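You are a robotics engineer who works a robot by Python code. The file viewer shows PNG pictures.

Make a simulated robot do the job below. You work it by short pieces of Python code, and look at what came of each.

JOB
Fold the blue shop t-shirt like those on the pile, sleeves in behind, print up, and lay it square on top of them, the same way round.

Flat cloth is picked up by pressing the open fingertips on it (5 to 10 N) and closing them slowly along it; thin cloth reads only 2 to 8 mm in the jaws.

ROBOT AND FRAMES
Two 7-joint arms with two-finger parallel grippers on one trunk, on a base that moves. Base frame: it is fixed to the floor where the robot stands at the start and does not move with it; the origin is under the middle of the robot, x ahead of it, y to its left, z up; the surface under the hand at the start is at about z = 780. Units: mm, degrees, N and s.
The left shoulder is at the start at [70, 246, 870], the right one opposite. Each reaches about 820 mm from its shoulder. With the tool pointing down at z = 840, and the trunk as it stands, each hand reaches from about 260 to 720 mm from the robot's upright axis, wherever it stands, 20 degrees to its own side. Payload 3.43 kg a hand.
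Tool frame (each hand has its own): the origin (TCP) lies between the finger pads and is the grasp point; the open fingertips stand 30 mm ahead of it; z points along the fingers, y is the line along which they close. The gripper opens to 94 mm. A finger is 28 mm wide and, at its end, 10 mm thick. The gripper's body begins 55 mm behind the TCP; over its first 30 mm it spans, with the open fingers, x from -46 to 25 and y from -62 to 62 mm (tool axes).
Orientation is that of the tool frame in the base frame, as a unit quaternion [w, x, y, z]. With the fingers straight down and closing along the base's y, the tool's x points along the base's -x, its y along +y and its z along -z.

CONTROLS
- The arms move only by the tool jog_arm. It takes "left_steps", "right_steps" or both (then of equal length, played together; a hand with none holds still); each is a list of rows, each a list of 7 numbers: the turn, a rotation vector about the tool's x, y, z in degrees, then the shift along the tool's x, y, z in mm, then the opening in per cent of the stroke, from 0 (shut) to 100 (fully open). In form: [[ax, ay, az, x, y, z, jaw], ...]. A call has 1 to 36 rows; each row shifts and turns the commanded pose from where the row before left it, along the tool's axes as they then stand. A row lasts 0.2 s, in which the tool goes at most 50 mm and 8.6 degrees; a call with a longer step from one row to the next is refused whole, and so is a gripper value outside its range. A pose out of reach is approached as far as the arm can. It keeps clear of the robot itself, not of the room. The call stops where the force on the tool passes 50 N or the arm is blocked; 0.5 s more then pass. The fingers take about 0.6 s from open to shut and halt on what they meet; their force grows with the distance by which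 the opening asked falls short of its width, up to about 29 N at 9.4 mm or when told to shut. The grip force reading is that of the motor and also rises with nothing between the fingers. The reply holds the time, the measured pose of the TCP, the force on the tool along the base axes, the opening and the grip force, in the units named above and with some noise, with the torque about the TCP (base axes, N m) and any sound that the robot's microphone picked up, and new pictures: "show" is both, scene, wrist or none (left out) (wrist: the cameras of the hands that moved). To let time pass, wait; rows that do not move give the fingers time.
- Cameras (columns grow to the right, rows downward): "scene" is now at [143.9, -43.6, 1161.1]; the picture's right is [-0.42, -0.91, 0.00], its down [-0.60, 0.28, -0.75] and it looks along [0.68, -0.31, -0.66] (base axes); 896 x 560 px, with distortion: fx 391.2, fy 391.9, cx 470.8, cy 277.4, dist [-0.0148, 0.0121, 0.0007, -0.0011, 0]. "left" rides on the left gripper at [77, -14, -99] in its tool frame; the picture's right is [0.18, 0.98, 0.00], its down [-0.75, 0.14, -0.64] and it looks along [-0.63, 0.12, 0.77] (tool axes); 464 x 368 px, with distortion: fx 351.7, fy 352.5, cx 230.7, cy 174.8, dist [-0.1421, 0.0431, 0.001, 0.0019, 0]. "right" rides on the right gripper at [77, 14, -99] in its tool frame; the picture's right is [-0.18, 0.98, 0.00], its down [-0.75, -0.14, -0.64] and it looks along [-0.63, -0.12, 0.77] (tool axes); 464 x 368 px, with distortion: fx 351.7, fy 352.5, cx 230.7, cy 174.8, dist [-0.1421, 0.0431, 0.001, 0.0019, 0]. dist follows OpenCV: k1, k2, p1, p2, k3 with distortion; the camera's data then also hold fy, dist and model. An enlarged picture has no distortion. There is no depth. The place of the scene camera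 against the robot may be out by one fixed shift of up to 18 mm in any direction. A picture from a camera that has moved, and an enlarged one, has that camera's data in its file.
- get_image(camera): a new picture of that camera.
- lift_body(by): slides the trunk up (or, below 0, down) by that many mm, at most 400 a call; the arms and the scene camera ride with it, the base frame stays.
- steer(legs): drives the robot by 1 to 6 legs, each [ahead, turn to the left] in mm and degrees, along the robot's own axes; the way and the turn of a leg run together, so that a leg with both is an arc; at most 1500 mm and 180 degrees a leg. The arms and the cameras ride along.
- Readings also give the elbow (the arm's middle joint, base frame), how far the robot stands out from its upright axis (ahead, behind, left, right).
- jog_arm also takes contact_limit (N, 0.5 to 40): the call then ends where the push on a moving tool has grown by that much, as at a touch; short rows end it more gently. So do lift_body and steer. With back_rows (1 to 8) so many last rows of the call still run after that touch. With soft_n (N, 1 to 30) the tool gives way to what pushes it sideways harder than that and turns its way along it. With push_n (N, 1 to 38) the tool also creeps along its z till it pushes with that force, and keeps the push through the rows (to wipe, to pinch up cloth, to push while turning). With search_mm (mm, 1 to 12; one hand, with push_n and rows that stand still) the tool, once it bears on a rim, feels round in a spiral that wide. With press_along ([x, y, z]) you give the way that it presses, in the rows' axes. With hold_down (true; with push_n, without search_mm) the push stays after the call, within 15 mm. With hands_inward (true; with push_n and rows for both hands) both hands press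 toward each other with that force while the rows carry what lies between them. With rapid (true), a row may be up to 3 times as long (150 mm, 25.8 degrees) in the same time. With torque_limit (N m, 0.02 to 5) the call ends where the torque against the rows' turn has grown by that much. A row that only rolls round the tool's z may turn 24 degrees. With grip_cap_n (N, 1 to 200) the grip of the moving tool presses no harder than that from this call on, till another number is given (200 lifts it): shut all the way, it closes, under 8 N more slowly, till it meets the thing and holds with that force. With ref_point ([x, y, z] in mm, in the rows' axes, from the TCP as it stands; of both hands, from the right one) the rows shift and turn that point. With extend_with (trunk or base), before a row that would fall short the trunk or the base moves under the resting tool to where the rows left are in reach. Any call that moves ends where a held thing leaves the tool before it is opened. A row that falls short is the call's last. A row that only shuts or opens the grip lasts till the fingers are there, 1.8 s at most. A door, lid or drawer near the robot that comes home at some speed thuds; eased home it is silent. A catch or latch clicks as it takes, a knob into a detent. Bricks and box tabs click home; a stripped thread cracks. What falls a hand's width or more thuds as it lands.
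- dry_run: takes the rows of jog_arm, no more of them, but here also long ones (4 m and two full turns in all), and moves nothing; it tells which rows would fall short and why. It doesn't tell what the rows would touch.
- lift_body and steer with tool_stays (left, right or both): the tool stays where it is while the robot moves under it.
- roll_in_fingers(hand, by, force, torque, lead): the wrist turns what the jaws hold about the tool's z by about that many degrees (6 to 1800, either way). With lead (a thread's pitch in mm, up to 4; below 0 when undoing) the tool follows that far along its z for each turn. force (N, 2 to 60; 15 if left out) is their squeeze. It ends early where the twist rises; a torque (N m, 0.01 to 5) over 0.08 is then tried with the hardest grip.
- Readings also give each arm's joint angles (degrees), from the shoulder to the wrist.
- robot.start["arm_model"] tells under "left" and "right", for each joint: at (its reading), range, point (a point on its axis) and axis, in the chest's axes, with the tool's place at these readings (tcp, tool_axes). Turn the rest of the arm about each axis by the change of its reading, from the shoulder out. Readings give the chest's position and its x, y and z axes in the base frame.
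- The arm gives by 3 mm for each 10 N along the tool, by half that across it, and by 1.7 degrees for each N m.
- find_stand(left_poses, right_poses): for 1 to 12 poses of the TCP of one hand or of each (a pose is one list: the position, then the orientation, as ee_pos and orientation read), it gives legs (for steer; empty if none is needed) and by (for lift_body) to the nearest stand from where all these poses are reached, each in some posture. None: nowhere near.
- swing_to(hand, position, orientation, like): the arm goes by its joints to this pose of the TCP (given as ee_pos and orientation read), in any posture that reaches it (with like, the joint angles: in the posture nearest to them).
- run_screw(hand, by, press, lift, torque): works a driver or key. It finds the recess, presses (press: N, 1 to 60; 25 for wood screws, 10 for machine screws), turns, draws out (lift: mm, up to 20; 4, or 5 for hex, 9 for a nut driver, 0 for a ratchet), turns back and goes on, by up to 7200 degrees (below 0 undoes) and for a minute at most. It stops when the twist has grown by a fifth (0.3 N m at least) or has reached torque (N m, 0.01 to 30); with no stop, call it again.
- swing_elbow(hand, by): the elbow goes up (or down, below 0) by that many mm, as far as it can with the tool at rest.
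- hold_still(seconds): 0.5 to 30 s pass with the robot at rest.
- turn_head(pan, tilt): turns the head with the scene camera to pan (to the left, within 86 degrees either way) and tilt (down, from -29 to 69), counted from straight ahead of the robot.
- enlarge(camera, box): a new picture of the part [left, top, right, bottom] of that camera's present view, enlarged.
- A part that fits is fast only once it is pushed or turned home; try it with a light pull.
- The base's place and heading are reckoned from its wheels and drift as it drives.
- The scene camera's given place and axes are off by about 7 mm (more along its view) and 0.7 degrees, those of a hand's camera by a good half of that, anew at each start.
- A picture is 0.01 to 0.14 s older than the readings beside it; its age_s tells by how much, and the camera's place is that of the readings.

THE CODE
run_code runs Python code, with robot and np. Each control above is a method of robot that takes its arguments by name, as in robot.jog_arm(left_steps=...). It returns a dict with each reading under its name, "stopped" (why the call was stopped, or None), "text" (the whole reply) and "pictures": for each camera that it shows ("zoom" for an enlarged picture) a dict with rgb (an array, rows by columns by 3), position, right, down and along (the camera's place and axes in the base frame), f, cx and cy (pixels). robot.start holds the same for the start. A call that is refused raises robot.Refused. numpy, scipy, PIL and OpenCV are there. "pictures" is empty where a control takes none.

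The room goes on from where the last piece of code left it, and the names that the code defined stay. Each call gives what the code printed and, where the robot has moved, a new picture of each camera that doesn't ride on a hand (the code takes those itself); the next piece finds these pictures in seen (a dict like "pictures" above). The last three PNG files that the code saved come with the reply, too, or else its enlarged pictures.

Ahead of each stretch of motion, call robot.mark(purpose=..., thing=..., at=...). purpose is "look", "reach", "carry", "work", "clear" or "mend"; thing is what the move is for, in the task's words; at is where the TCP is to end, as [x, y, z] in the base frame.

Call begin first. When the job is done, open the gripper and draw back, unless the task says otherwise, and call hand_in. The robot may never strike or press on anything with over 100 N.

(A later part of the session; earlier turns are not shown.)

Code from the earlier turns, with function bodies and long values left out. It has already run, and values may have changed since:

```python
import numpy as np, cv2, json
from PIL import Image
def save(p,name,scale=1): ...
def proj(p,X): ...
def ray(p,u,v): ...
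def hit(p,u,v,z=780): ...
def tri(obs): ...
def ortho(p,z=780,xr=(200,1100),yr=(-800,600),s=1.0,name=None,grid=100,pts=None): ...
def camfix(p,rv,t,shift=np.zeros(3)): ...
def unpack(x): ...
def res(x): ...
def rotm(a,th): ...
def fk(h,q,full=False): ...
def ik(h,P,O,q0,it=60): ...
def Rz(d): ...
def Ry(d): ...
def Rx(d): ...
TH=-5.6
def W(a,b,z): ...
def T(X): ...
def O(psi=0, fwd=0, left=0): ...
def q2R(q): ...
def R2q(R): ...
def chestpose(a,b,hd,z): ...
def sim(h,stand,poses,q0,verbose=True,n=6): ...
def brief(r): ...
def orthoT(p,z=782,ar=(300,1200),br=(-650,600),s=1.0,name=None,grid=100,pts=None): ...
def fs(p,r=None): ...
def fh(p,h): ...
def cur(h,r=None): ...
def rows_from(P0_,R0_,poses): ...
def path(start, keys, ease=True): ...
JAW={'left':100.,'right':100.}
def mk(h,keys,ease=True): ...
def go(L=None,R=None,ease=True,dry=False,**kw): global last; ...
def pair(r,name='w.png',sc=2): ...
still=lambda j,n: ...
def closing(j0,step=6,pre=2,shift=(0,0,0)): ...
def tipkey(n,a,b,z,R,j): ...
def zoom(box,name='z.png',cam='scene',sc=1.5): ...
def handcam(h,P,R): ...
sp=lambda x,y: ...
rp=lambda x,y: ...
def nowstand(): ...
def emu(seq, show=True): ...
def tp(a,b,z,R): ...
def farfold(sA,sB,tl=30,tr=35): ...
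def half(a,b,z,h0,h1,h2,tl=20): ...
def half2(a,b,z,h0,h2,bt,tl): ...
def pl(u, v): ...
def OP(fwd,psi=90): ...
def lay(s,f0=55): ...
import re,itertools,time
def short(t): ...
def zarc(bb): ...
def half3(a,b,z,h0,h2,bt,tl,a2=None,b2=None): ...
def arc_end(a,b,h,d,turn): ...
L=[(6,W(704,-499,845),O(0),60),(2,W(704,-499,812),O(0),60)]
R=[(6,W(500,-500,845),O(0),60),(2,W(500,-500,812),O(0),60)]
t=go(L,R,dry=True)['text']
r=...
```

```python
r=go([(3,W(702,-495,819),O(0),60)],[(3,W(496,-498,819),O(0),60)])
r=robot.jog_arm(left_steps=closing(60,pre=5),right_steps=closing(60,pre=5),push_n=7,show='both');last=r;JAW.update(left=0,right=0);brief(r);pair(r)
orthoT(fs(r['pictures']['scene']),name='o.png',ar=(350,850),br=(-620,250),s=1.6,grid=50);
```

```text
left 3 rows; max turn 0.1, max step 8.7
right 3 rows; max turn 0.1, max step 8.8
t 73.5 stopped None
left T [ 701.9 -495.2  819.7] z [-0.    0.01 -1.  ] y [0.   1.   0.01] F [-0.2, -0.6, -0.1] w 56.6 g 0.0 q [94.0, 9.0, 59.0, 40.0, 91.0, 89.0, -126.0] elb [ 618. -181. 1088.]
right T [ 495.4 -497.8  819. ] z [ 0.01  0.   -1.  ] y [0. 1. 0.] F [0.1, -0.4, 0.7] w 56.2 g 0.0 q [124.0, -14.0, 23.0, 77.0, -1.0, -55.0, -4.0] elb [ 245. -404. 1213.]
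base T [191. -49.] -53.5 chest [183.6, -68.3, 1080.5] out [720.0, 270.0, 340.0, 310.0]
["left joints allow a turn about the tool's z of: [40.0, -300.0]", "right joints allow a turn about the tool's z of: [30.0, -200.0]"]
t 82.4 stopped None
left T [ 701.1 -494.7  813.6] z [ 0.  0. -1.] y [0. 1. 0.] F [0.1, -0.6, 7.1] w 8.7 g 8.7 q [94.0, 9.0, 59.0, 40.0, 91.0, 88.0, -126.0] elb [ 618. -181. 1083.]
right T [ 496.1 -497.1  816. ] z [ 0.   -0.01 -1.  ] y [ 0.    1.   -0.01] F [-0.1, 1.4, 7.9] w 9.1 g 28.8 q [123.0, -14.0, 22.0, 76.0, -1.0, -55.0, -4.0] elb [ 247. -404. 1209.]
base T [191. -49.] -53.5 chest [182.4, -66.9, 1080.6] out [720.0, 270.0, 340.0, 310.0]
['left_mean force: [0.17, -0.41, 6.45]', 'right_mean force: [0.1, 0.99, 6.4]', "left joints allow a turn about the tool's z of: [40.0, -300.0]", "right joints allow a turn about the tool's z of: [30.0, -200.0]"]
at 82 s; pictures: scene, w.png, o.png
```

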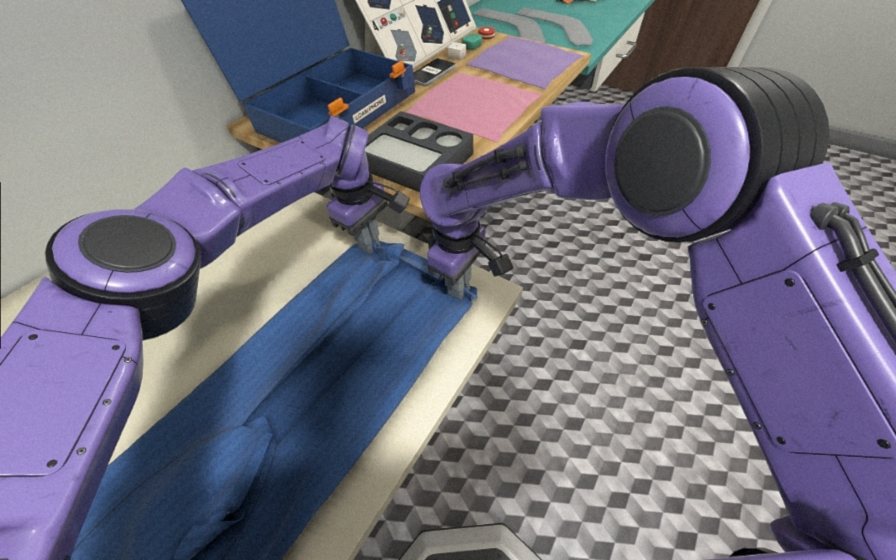

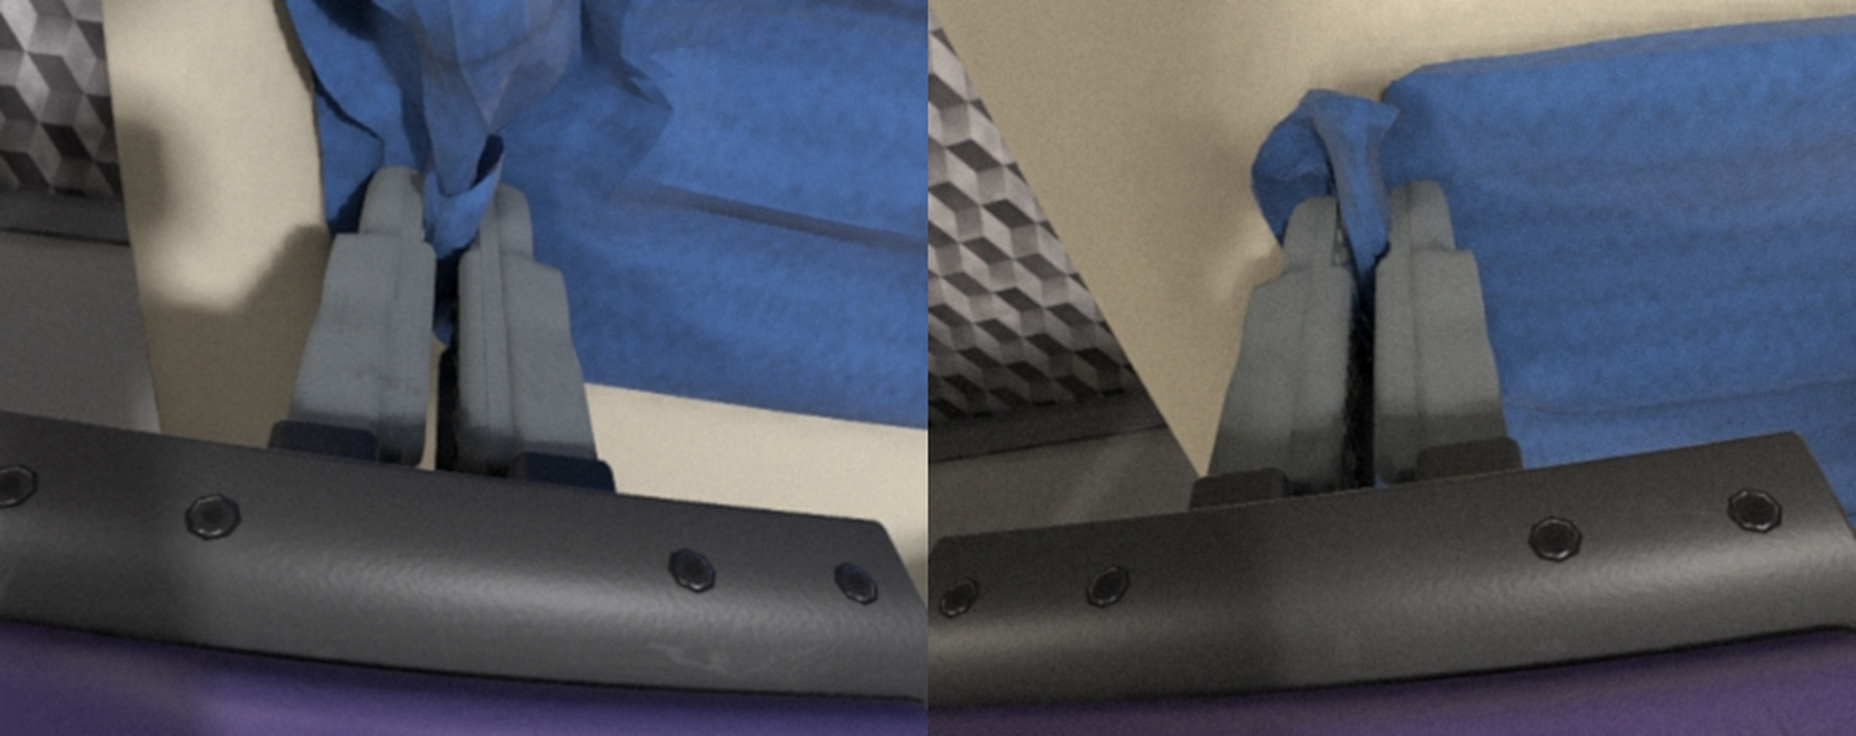

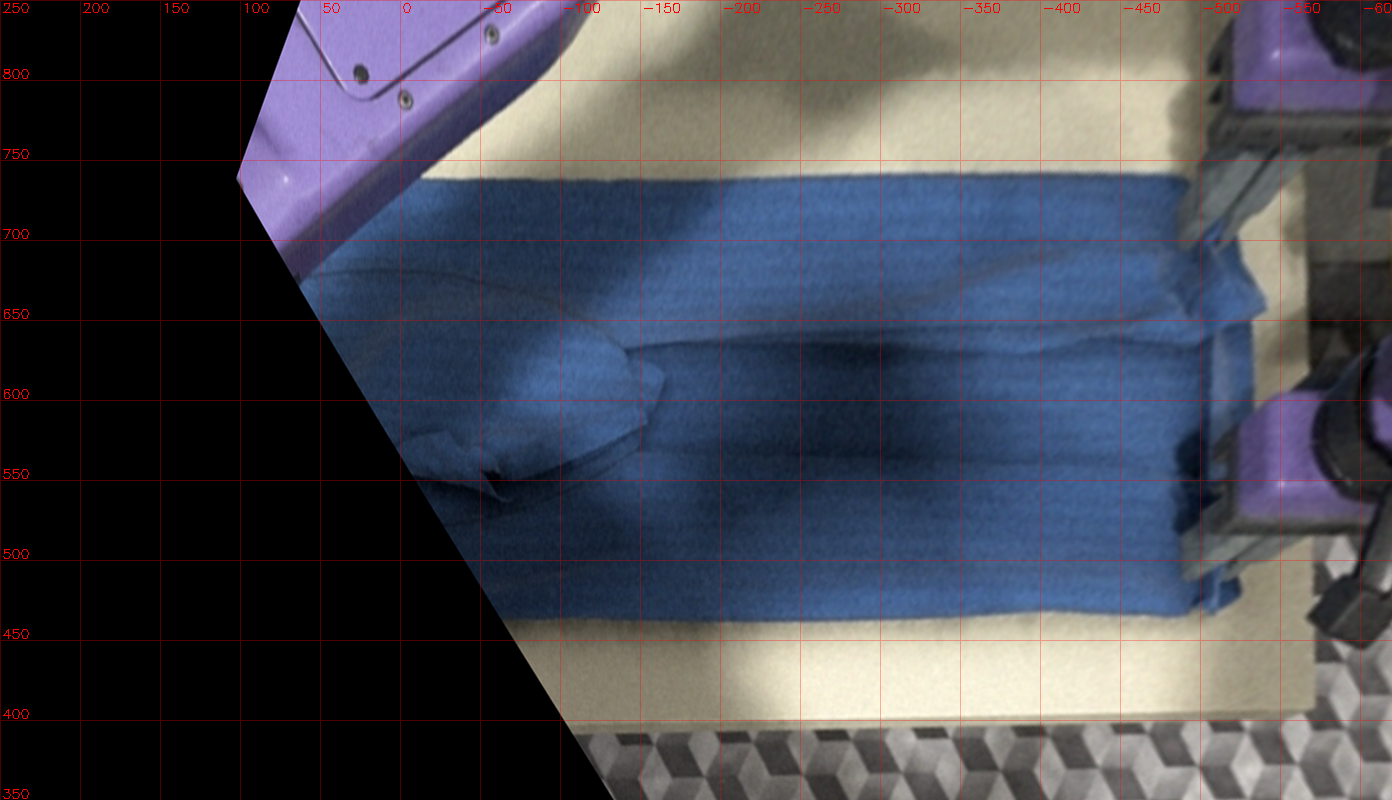

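```python
robot.mark(purpose='work',thing='blue t-shirt: fold the hem up to the collar',at=W(595,70,835).round(0).tolist())
def hk(n,bb,zz,t=0,j=0,da=0): return tipkey(n,701+da,bb,zz,O(0,0,t),j),tipkey(n,497+da,bb,zz,O(0,0,t),j)
ks=[hk(1,-494,795),hk(3,-472,868),hk(4,-400,962),hk(6,-255,1012)]
L,R=[k_[0] for k_ in ks],[k_[1] for k_ in ks]
if 'every row' in go(L,R,dry=True)['text']:
    r=go(L,R,show='both');pair(r)
```

```text
left 14 rows; max turn 0.2, max step 32.2
right 14 rows; max turn 0.5, max step 32.2
every row is in reach
left 14 rows; max turn 0.2, max step 32.2
right 14 rows; max turn 0.5, max step 32.2
t 85.8 stopped None
left T [ 700.8 -256.3 1038.9] z [-0.  0. -1.] y [-0.  1.  0.] F [-0.2, -0.6, -0.9] w 8.7 g 8.8 q [143.0, 57.0, 50.0, 105.0, 81.0, 111.0, -124.0] elb [ 686.   78. 1211.]
right T [ 495.8 -256.6 1039.1] z [ 0.  0. -1.] y [-0.01  1.    0.  ] F [-0.2, -0.4, -0.4] w 9.1 g 28.9 q [152.0, -10.0, 61.0, 90.0, 3.0, -82.0, 36.0] elb [ 179. -322. 1323.]
base T [191. -49.] -53.5 chest [183.7, -68.7, 1080.4] out [520.0, 270.0, 550.0, 310.0]
["left joints allow a turn about the tool's z of: [40.0, -300.0]", "right joints allow a turn about the tool's z of: [50.0, -290.0]"]
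at 86 s; pictures: scene, w.png
```

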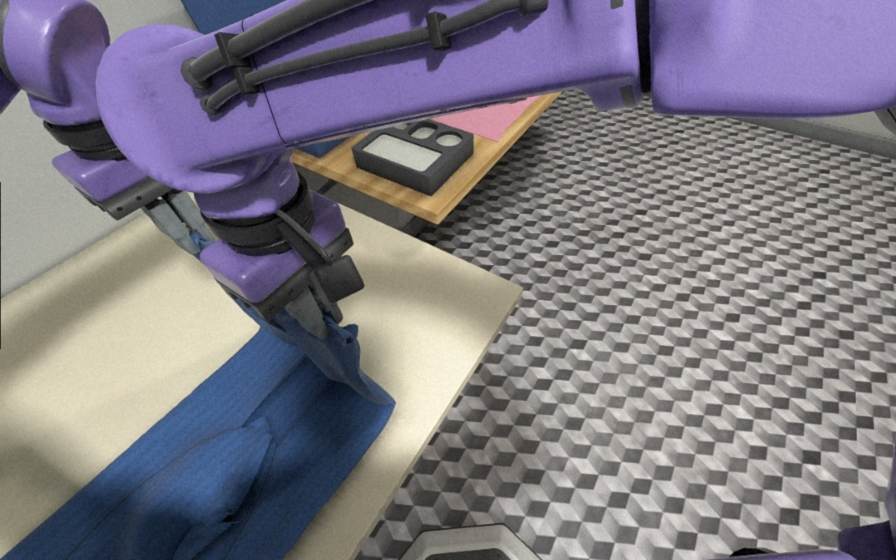

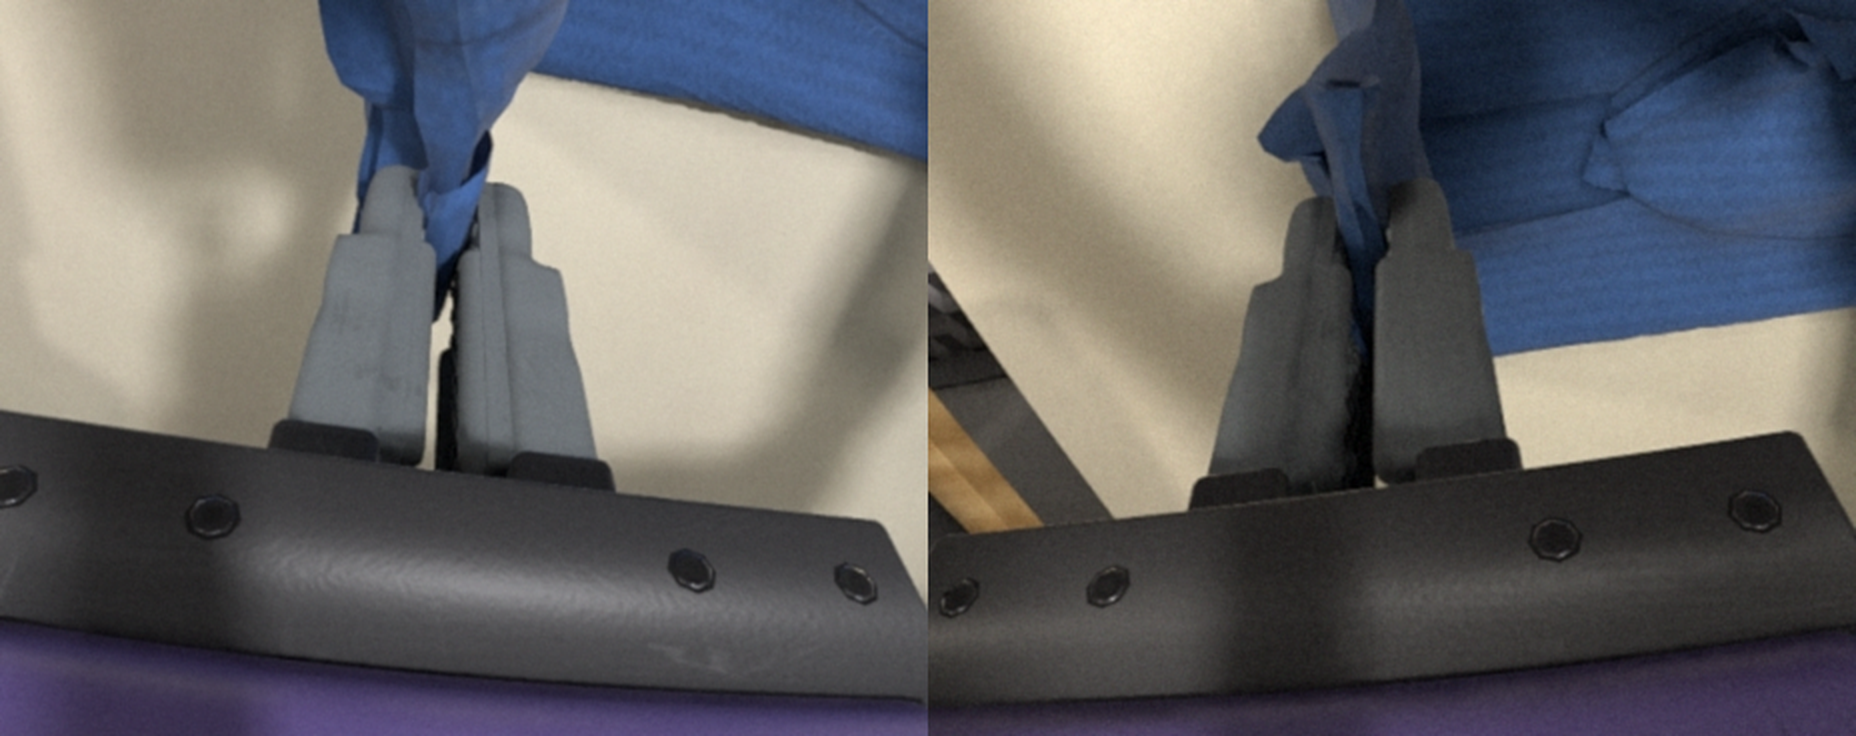

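```python
def stand_now():
    x,y,hd=last['robot x, y, heading'];c=T(last['chest position']);return (c[0],c[1],hd-TH,c[2])
s=stand_now();print(s)
k2=lambda hd,bb,zz,t=0:((s[0],s[1],hd,s[3]),tp(701,bb,zz,O(0,0,t)),tp(497,bb,zz,O(0,0,t)))
for h1,b1,h2,tl in ((-15,-90,8,15),(-15,-90,12,25),(-12,-110,5,15)):
    print(h1,b1,h2,tl,short(emu([k2(-40,-256,1009),k2(-28,-256,1009),k2(h1,-256,1009),k2(h1,-170,1000),k2(h1,b1,965),k2((h1+h2)/2,b1,965),k2(h2,b1,965),k2(h2,10,890,-tl*.7),k2(h2,70,808,-tl),k2(h2,120,810,0)],False)))
```

```text
(np.float64(189.52721859011595), np.float64(-50.44614369299605), -53.5, np.float64(1080.4))
-15 -90 8 15 OK
-15 -90 12 25 OK
-12 -110 5 15 OK
at 87 s; pictures: scene
```

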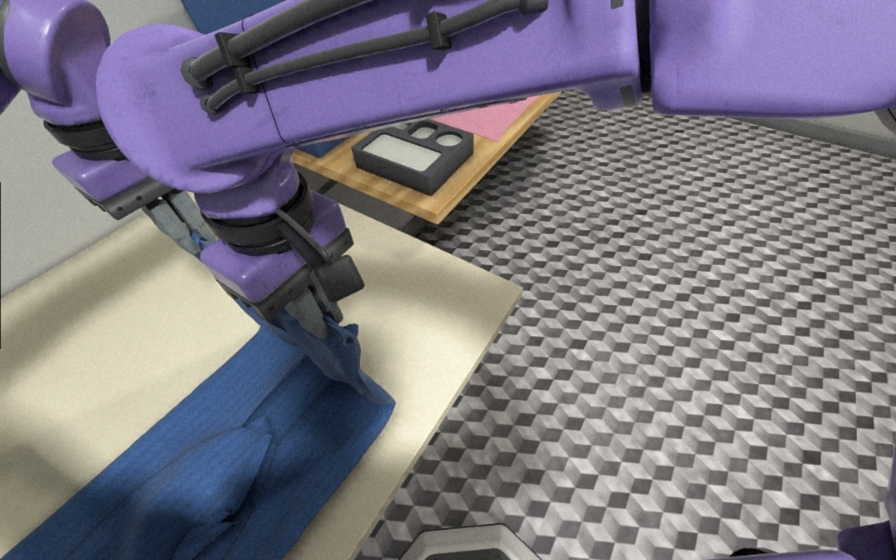

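```python
r=robot.steer(legs=[[0,41]],tool_stays='both');last=r;brief(r)
orthoT(fs(r['pictures']['scene']),name='o.png',ar=(350,850),br=(-620,250),s=1.6,grid=50);
```

```text
t 93.8 stopped None
left T [ 700.8 -255.6 1038.9] z [-0.    0.01 -1.  ] y [-0.01  1.    0.01] F [0.9, 0.1, -0.6] w 8.7 g 8.9 q [118.0, -13.0, 67.0, 44.0, 93.0, 112.0, -152.0] elb [ 533.   33. 1202.]
right T [ 495.6 -256.5 1039.2] z [ 0.01  0.   -1.  ] y [-0.01  1.    0.  ] F [0.7, 0.4, -0.7] w 9.1 g 28.6 q [170.0, 32.0, 39.0, 128.0, -11.0, -81.0, 64.0] elb [ 243. -456. 1327.]
base T [189. -48.] -12.2 chest [183.4, -68.7, 1080.4] out [600.0, 270.0, 310.0, 460.0]
at 94 s; pictures: scene, o.png
```

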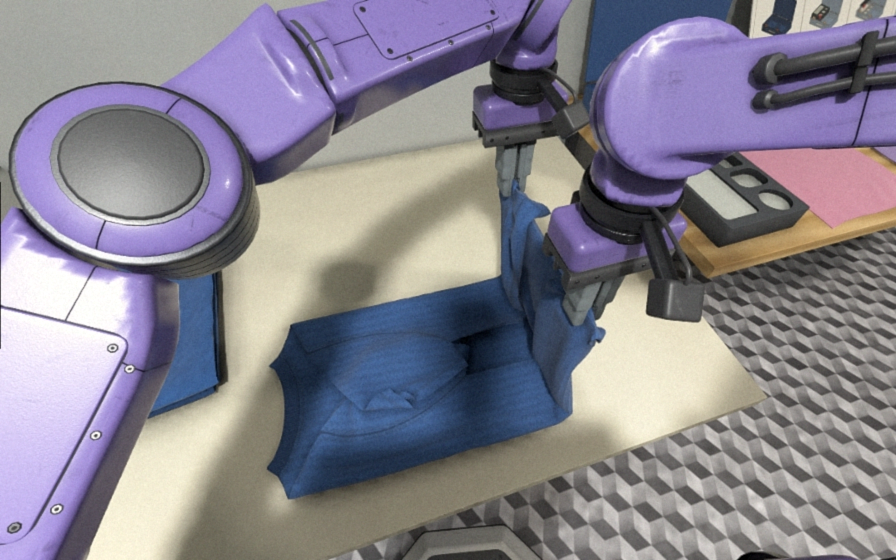

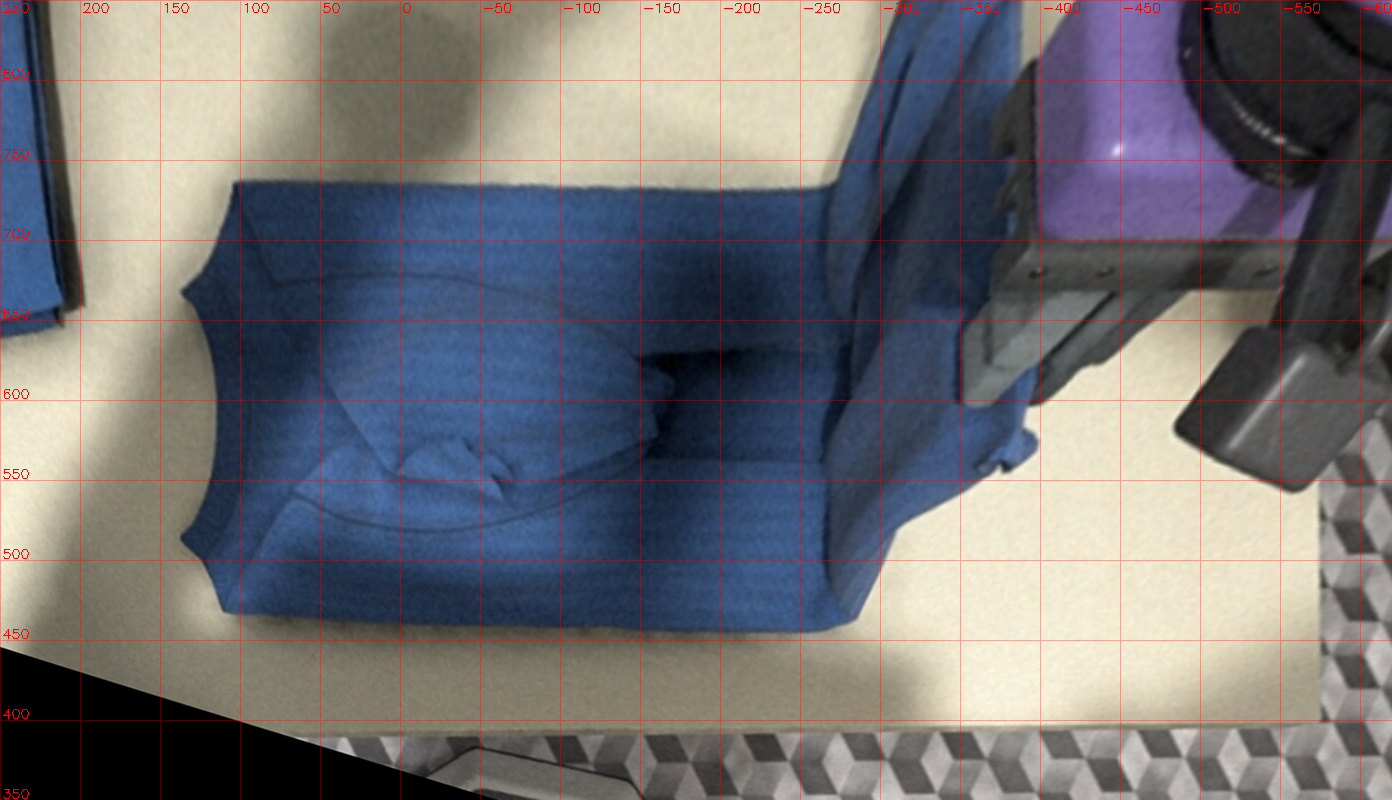

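```python
ks=[hk(4,-175,1003,-2,da=-2),hk(4,-95,965,-6,da=-2)]
L,R=[k_[0] for k_ in ks],[k_[1] for k_ in ks]
if 'every row' in go(L,R,dry=True)['text']:
    r=go(L,R)
    s=stand_now()
    for h2,tl in ((s[2],0),(0,10),(5,15),(10,22),(14,30)):
        print(h2,tl,short(emu([k2((s[2]+h2)/2,-95,965,-6),k2(h2,-95,965,-6),k2(h2,10,890,-tl*.7),k2(h2,70,808,-tl),k2(h2,120,810,0)],False)))
```

```text
left 8 rows; max turn 1.0, max step 24.4
right 8 rows; max turn 1.0, max step 24.3
every row is in reach
left 8 rows; max turn 1.0, max step 24.4
right 8 rows; max turn 1.0, max step 24.3
t 97.2 stopped None
left T [699.4 -90.6 994.8] z [-0.   -0.11 -0.99] y [ 0.    0.99 -0.11] F [-0.3, -0.5, -0.4] w 8.7 g 8.5 q [121.0, 28.0, 68.0, 93.0, 92.0, 93.0, -138.0] elb [ 564.  235. 1209.]
right T [494.9 -91.3 994.8] z [-0.   -0.1  -0.99] y [ 0.    0.99 -0.1 ] F [0.4, 0.0, -0.2] w 8.7 g 29.8 q [152.0, 5.0, 63.0, 115.0, -13.0, -77.0, 88.0] elb [ 352. -338. 1330.]
base T [189. -48.] -12.2 chest [183.7, -68.2, 1080.4] out [560.0, 270.0, 430.0, 320.0]
["left joints allow a turn about the tool's z of: [30.0, -310.0]", "right joints allow a turn about the tool's z of: [100.0, -340.0]"]
-12.200000000000001 0 r:5/joint 2 at its end (1 /6.0
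0 10 OK
5 15 OK
10 22 OK
14 30 OK
at 97 s; pictures: scene
```

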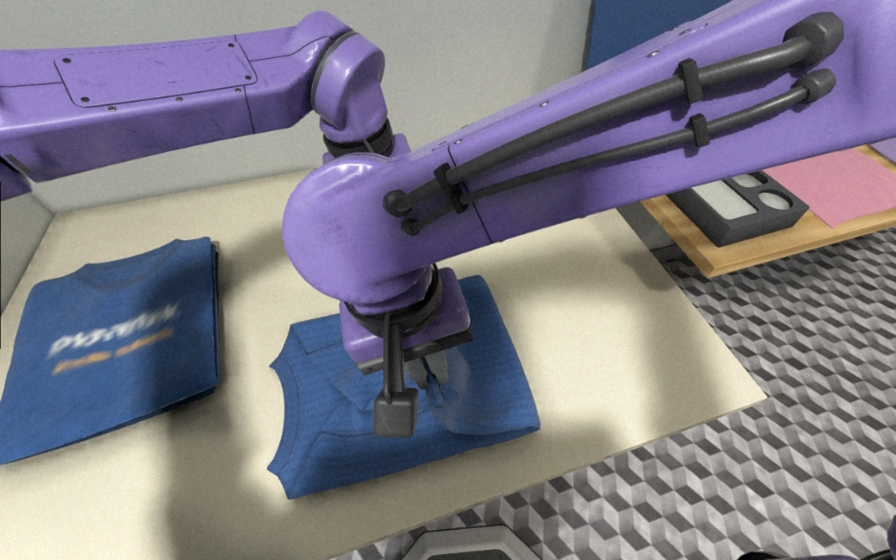

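```python
for tl in (18,12,6,0):
    ks=[hk(5,5,895,-min(tl,10),da=-1),hk(5,68,812,-tl,da=0)]
    L,R=[k_[0] for k_ in ks],[k_[1] for k_ in ks]
    if 'every row' in go(L,R,dry=True)['text']: break
print(tl)
r=go(L,R,show='both');pair(r)
orthoT(fs(r['pictures']['scene']),z=790,name='o.png',ar=(350,850),br=(-420,350),s=1.6,grid=50);
```

```text
left 10 rows; max turn 1.6, max step 26.4
right 10 rows; max turn 1.6, max step 26.6
right hand would fall short: row 9, 10 (row 9: joint 2 at its end (1 is at the shoulder); short by 7.0 mm and 1.0 degrees; no clear posture reaches the last pose from here; it does with the tool turned by [12.0, 9.0, -3.0] degrees about the base axes; with extend_with the robot looks for a place from which the rows are in reach)
left 10 rows; max turn 0.8, max step 26.6
right 10 rows; max turn 0.8, max step 26.8
every row is in reach
12
left 10 rows; max turn 0.8, max step 26.6
right 10 rows; max turn 0.8, max step 26.8
t 101.8 stopped None
left T [701.7  73.3 841.7] z [ 0.   -0.21 -0.98] y [ 0.    0.98 -0.21] F [0.6, -0.5, 0.2] w 8.7 g 8.9 q [112.0, 60.0, 55.0, 112.0, 81.0, 73.0, -143.0] elb [ 517.  375. 1128.]
right T [496.7  74.  842.5] z [ 0.   -0.21 -0.98] y [ 0.    0.98 -0.21] F [-0.1, -0.7, 0.0] w 8.7 g 28.7 q [85.0, -23.0, 84.0, 81.0, -52.0, -120.0, 134.0] elb [ 483. -221. 1057.]
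base T [189. -48.] -12.2 chest [183.7, -68.2, 1080.7] out [520.0, 270.0, 560.0, 320.0]
["left joints allow a turn about the tool's z of: [30.0, -310.0]", "right joints allow a turn about the tool's z of: [40.0, -30.0]"]
at 102 s; pictures: scene, w.png, o.png
```

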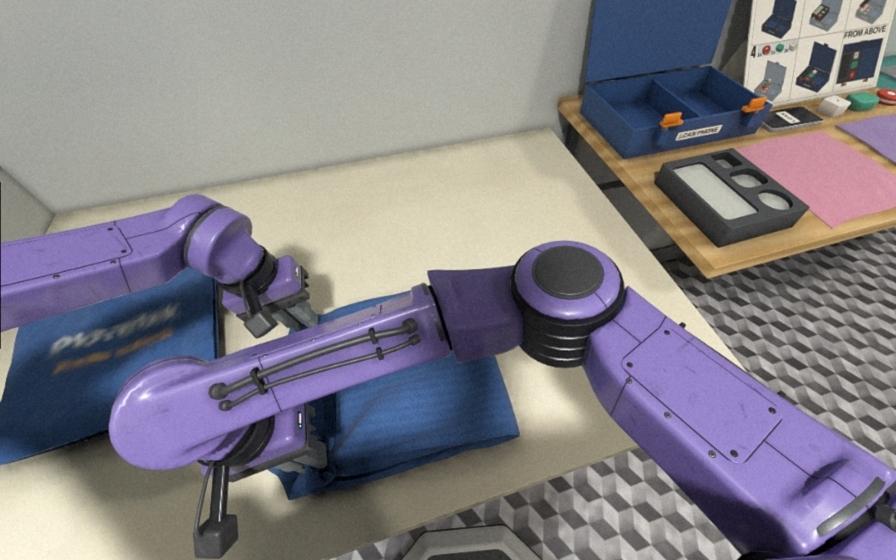

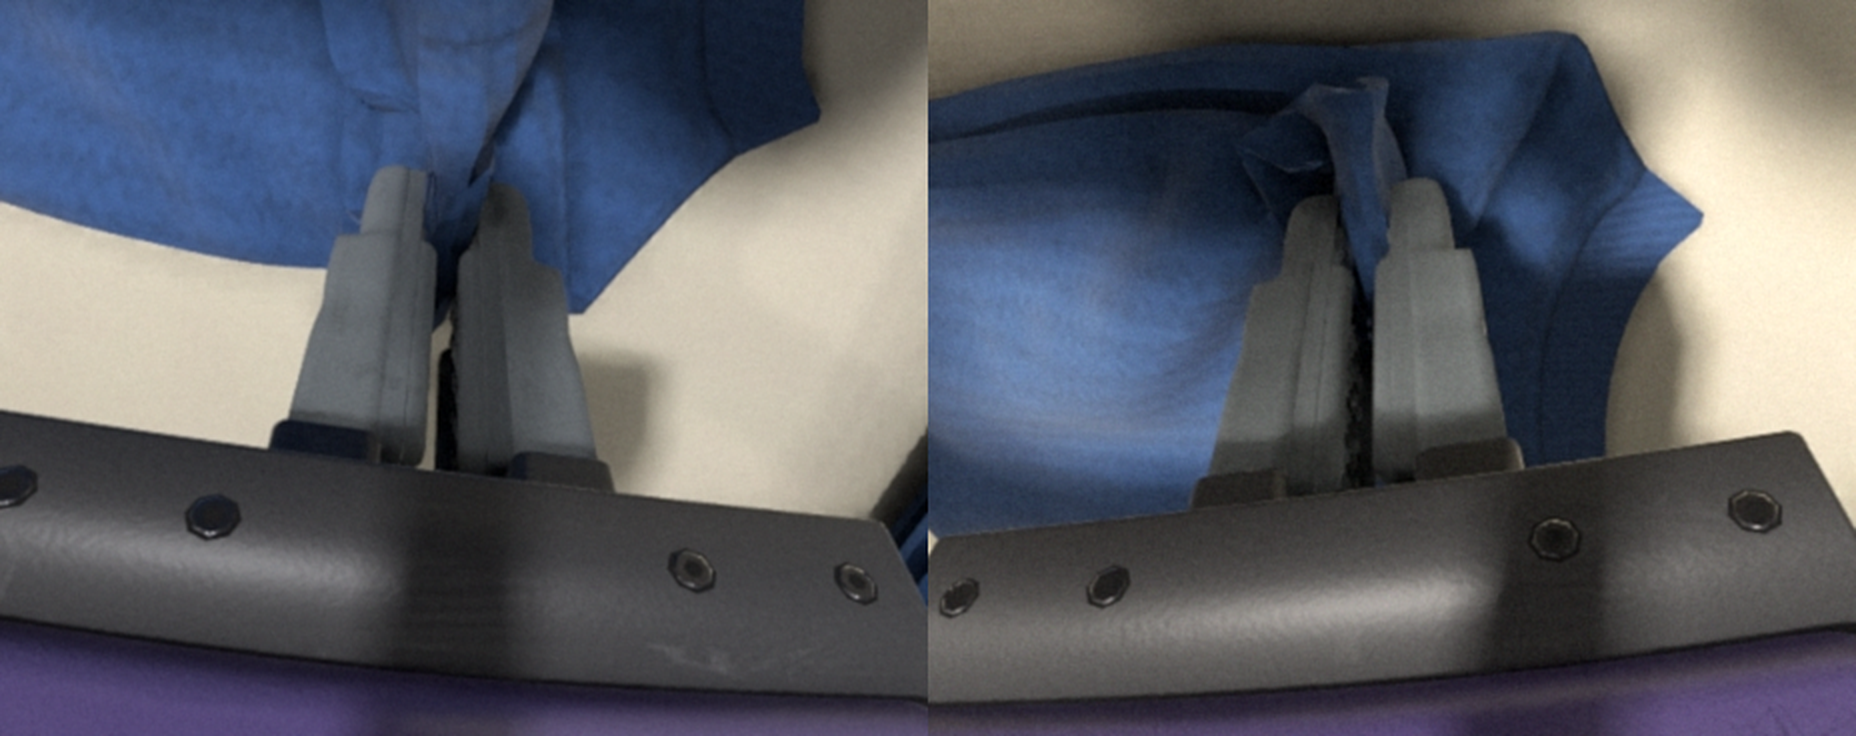

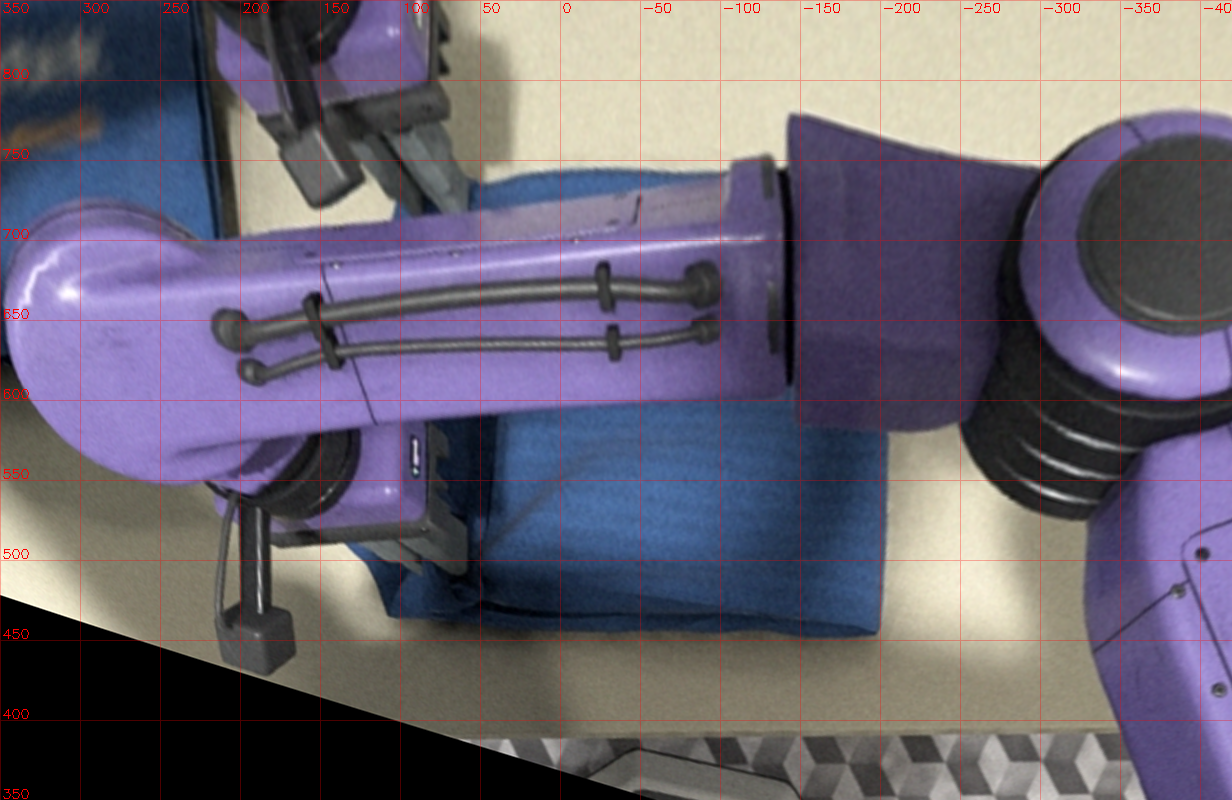

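```python
robot.mark(purpose='clear',thing='hem of the blue t-shirt',at=W(597,20,930).round(0).tolist())
ks=[hk(2,68,802,-11,0),hk(2,70,803,-9,28),hk(5,125,801,9,32),hk(3,120,845,10,40),hk(5,10,900,0,50)]
L,R=[k_[0] for k_ in ks],[k_[1] for k_ in ks]
if 'every row' in go(L,R,dry=True)['text']:
    r=go(L,R,show='both');pair(r)
    orthoT(fs(r['pictures']['scene']),z=790,name='o.png',ar=(350,850),br=(-420,350),s=1.6,grid=50);
```

```text
left 17 rows; max turn 3.6, max step 32.8
right 17 rows; max turn 3.6, max step 32.8
every row is in reach
left 17 rows; max turn 3.6, max step 32.8
right 17 rows; max turn 3.6, max step 32.8
t 106.6 stopped None
left T [700.8   9.8 930.2] z [ 0.  0. -1.] y [-0.  1.  0.] F [0.9, 0.2, -0.2] w 47.9 g 0.0 q [122.0, 42.0, 59.0, 106.0, 83.0, 91.0, -139.0] elb [ 549.  301. 1188.]
right T [496.4  10.7 930.3] z [ 0. -0. -1.] y [-0.01  1.   -0.  ] F [0.2, 0.1, -0.2] w 47.9 g 0.1 q [91.0, -3.0, 96.0, 104.0, -48.0, -118.0, 134.0] elb [ 496. -323. 1086.]
base T [189. -48.] -12.2 chest [183.7, -68.0, 1079.3] out [540.0, 270.0, 500.0, 310.0]
["left joints allow a turn about the tool's z of: [30.0, -310.0]", "right joints allow a turn about the tool's z of: [80.0, -330.0]"]
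at 107 s; pictures: scene, w.png, o.png
```

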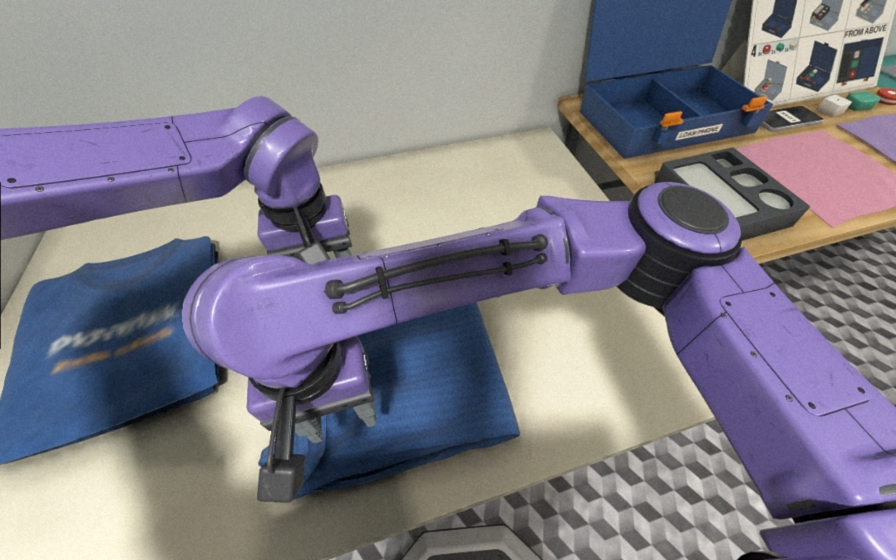

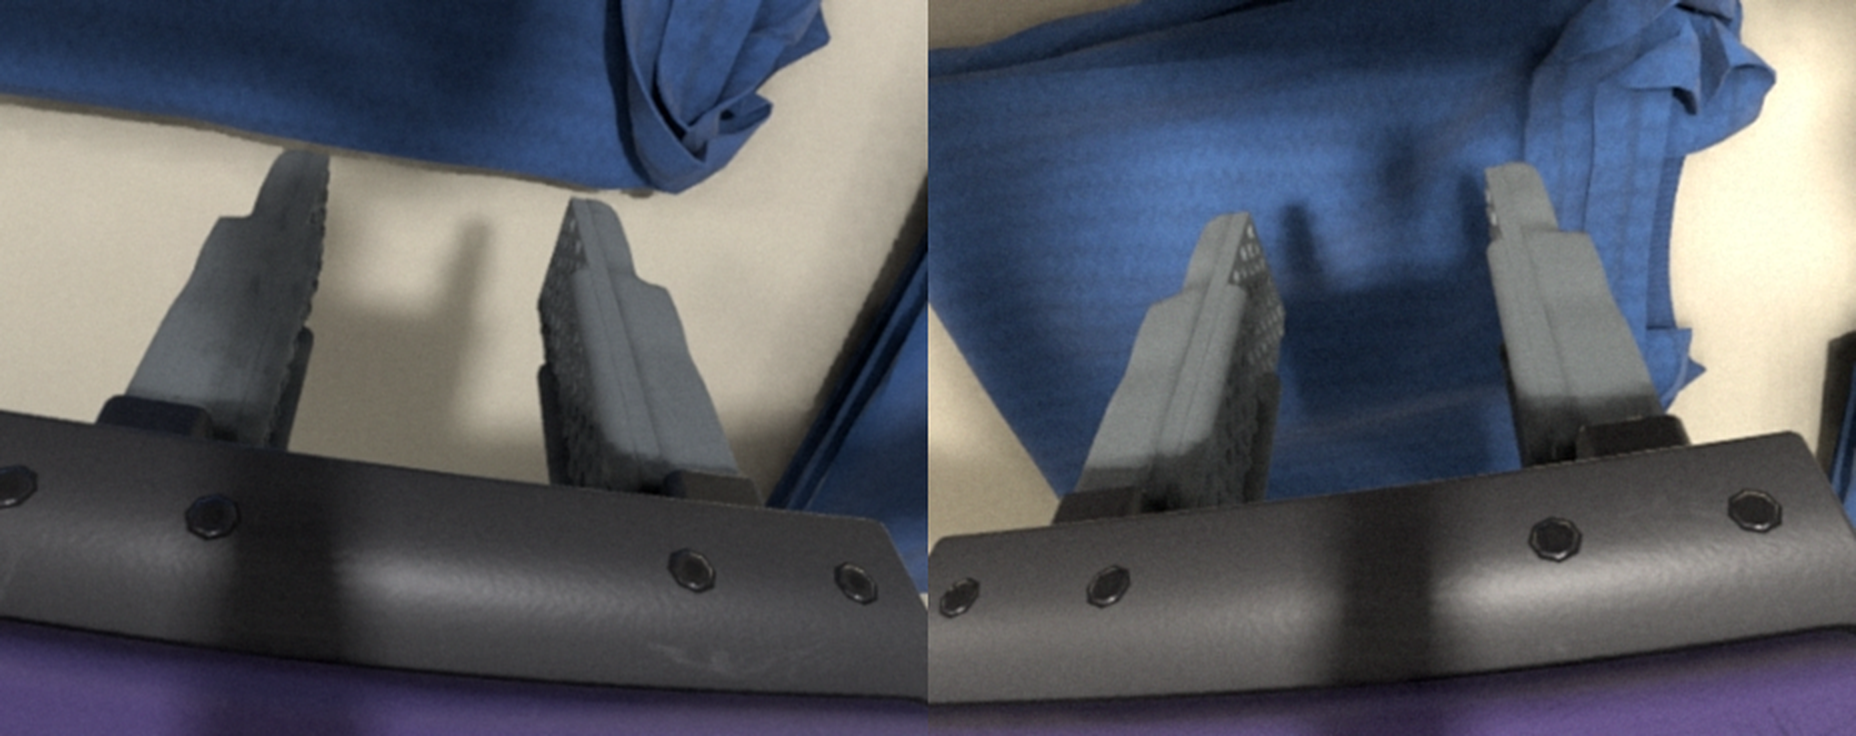

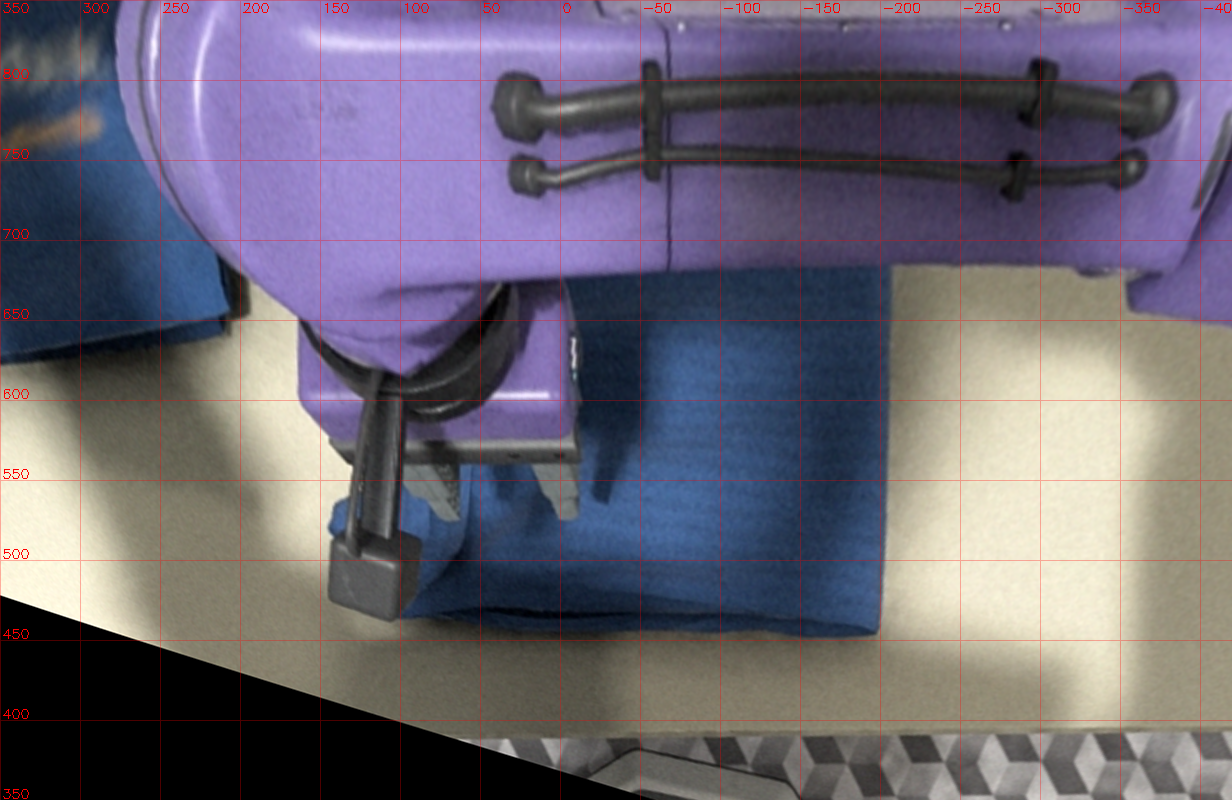

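```python
robot.mark(purpose='reach',thing='folded edge of the blue t-shirt',at=W(595,-195,815).round(0).tolist())
L=[tipkey(5,692,-130,875,O(-2,0,5),55),tipkey(4,690,-193,828,O(-2,0,9),58)]
R=[tipkey(5,499,-125,875,O(-2,0,5),55),tipkey(4,500,-187,828,O(-2,0,9),58)]
if 'every row' in go(L,R,dry=True)['text']:
    r=go(L,R,show='both');pair(r)
    orthoT(fs(r['pictures']['scene']),z=790,name='o.png',ar=(350,850),br=(-420,350),s=1.6,grid=50);
    zoom([250,280,560,510],'z0.png')
```

```text
left 9 rows; max turn 1.1, max step 34.3
right 9 rows; max turn 1.1, max step 33.1
every row is in reach
left 9 rows; max turn 1.1, max step 34.3
right 9 rows; max turn 1.1, max step 33.1
t 108.9 stopped None
left T [ 689.6 -198.   857.8] z [-0.    0.16 -0.99] y [0.03 0.99 0.16] F [0.4, 1.1, 0.5] w 53.6 g 0.0 q [105.0, -3.0, 62.0, 66.0, 85.0, 96.0, -136.0] elb [ 576.   74. 1140.]
right T [ 499.7 -192.1  857.1] z [ 0.    0.16 -0.99] y [0.04 0.99 0.16] F [0.2, 0.2, 0.4] w 54.0 g 0.1 q [67.0, 45.0, 104.0, 133.0, -65.0, -110.0, 110.0] elb [ 372. -529.  999.]
base T [189. -48.] -12.2 chest [183.5, -68.2, 1080.5] out [580.0, 270.0, 310.0, 500.0]
["left joints allow a turn about the tool's z of: [30.0, -310.0]", "right joints allow a turn about the tool's z of: [70.0, -310.0]"]
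at 109 s; pictures: scene, w.png, o.png, z0.png
```

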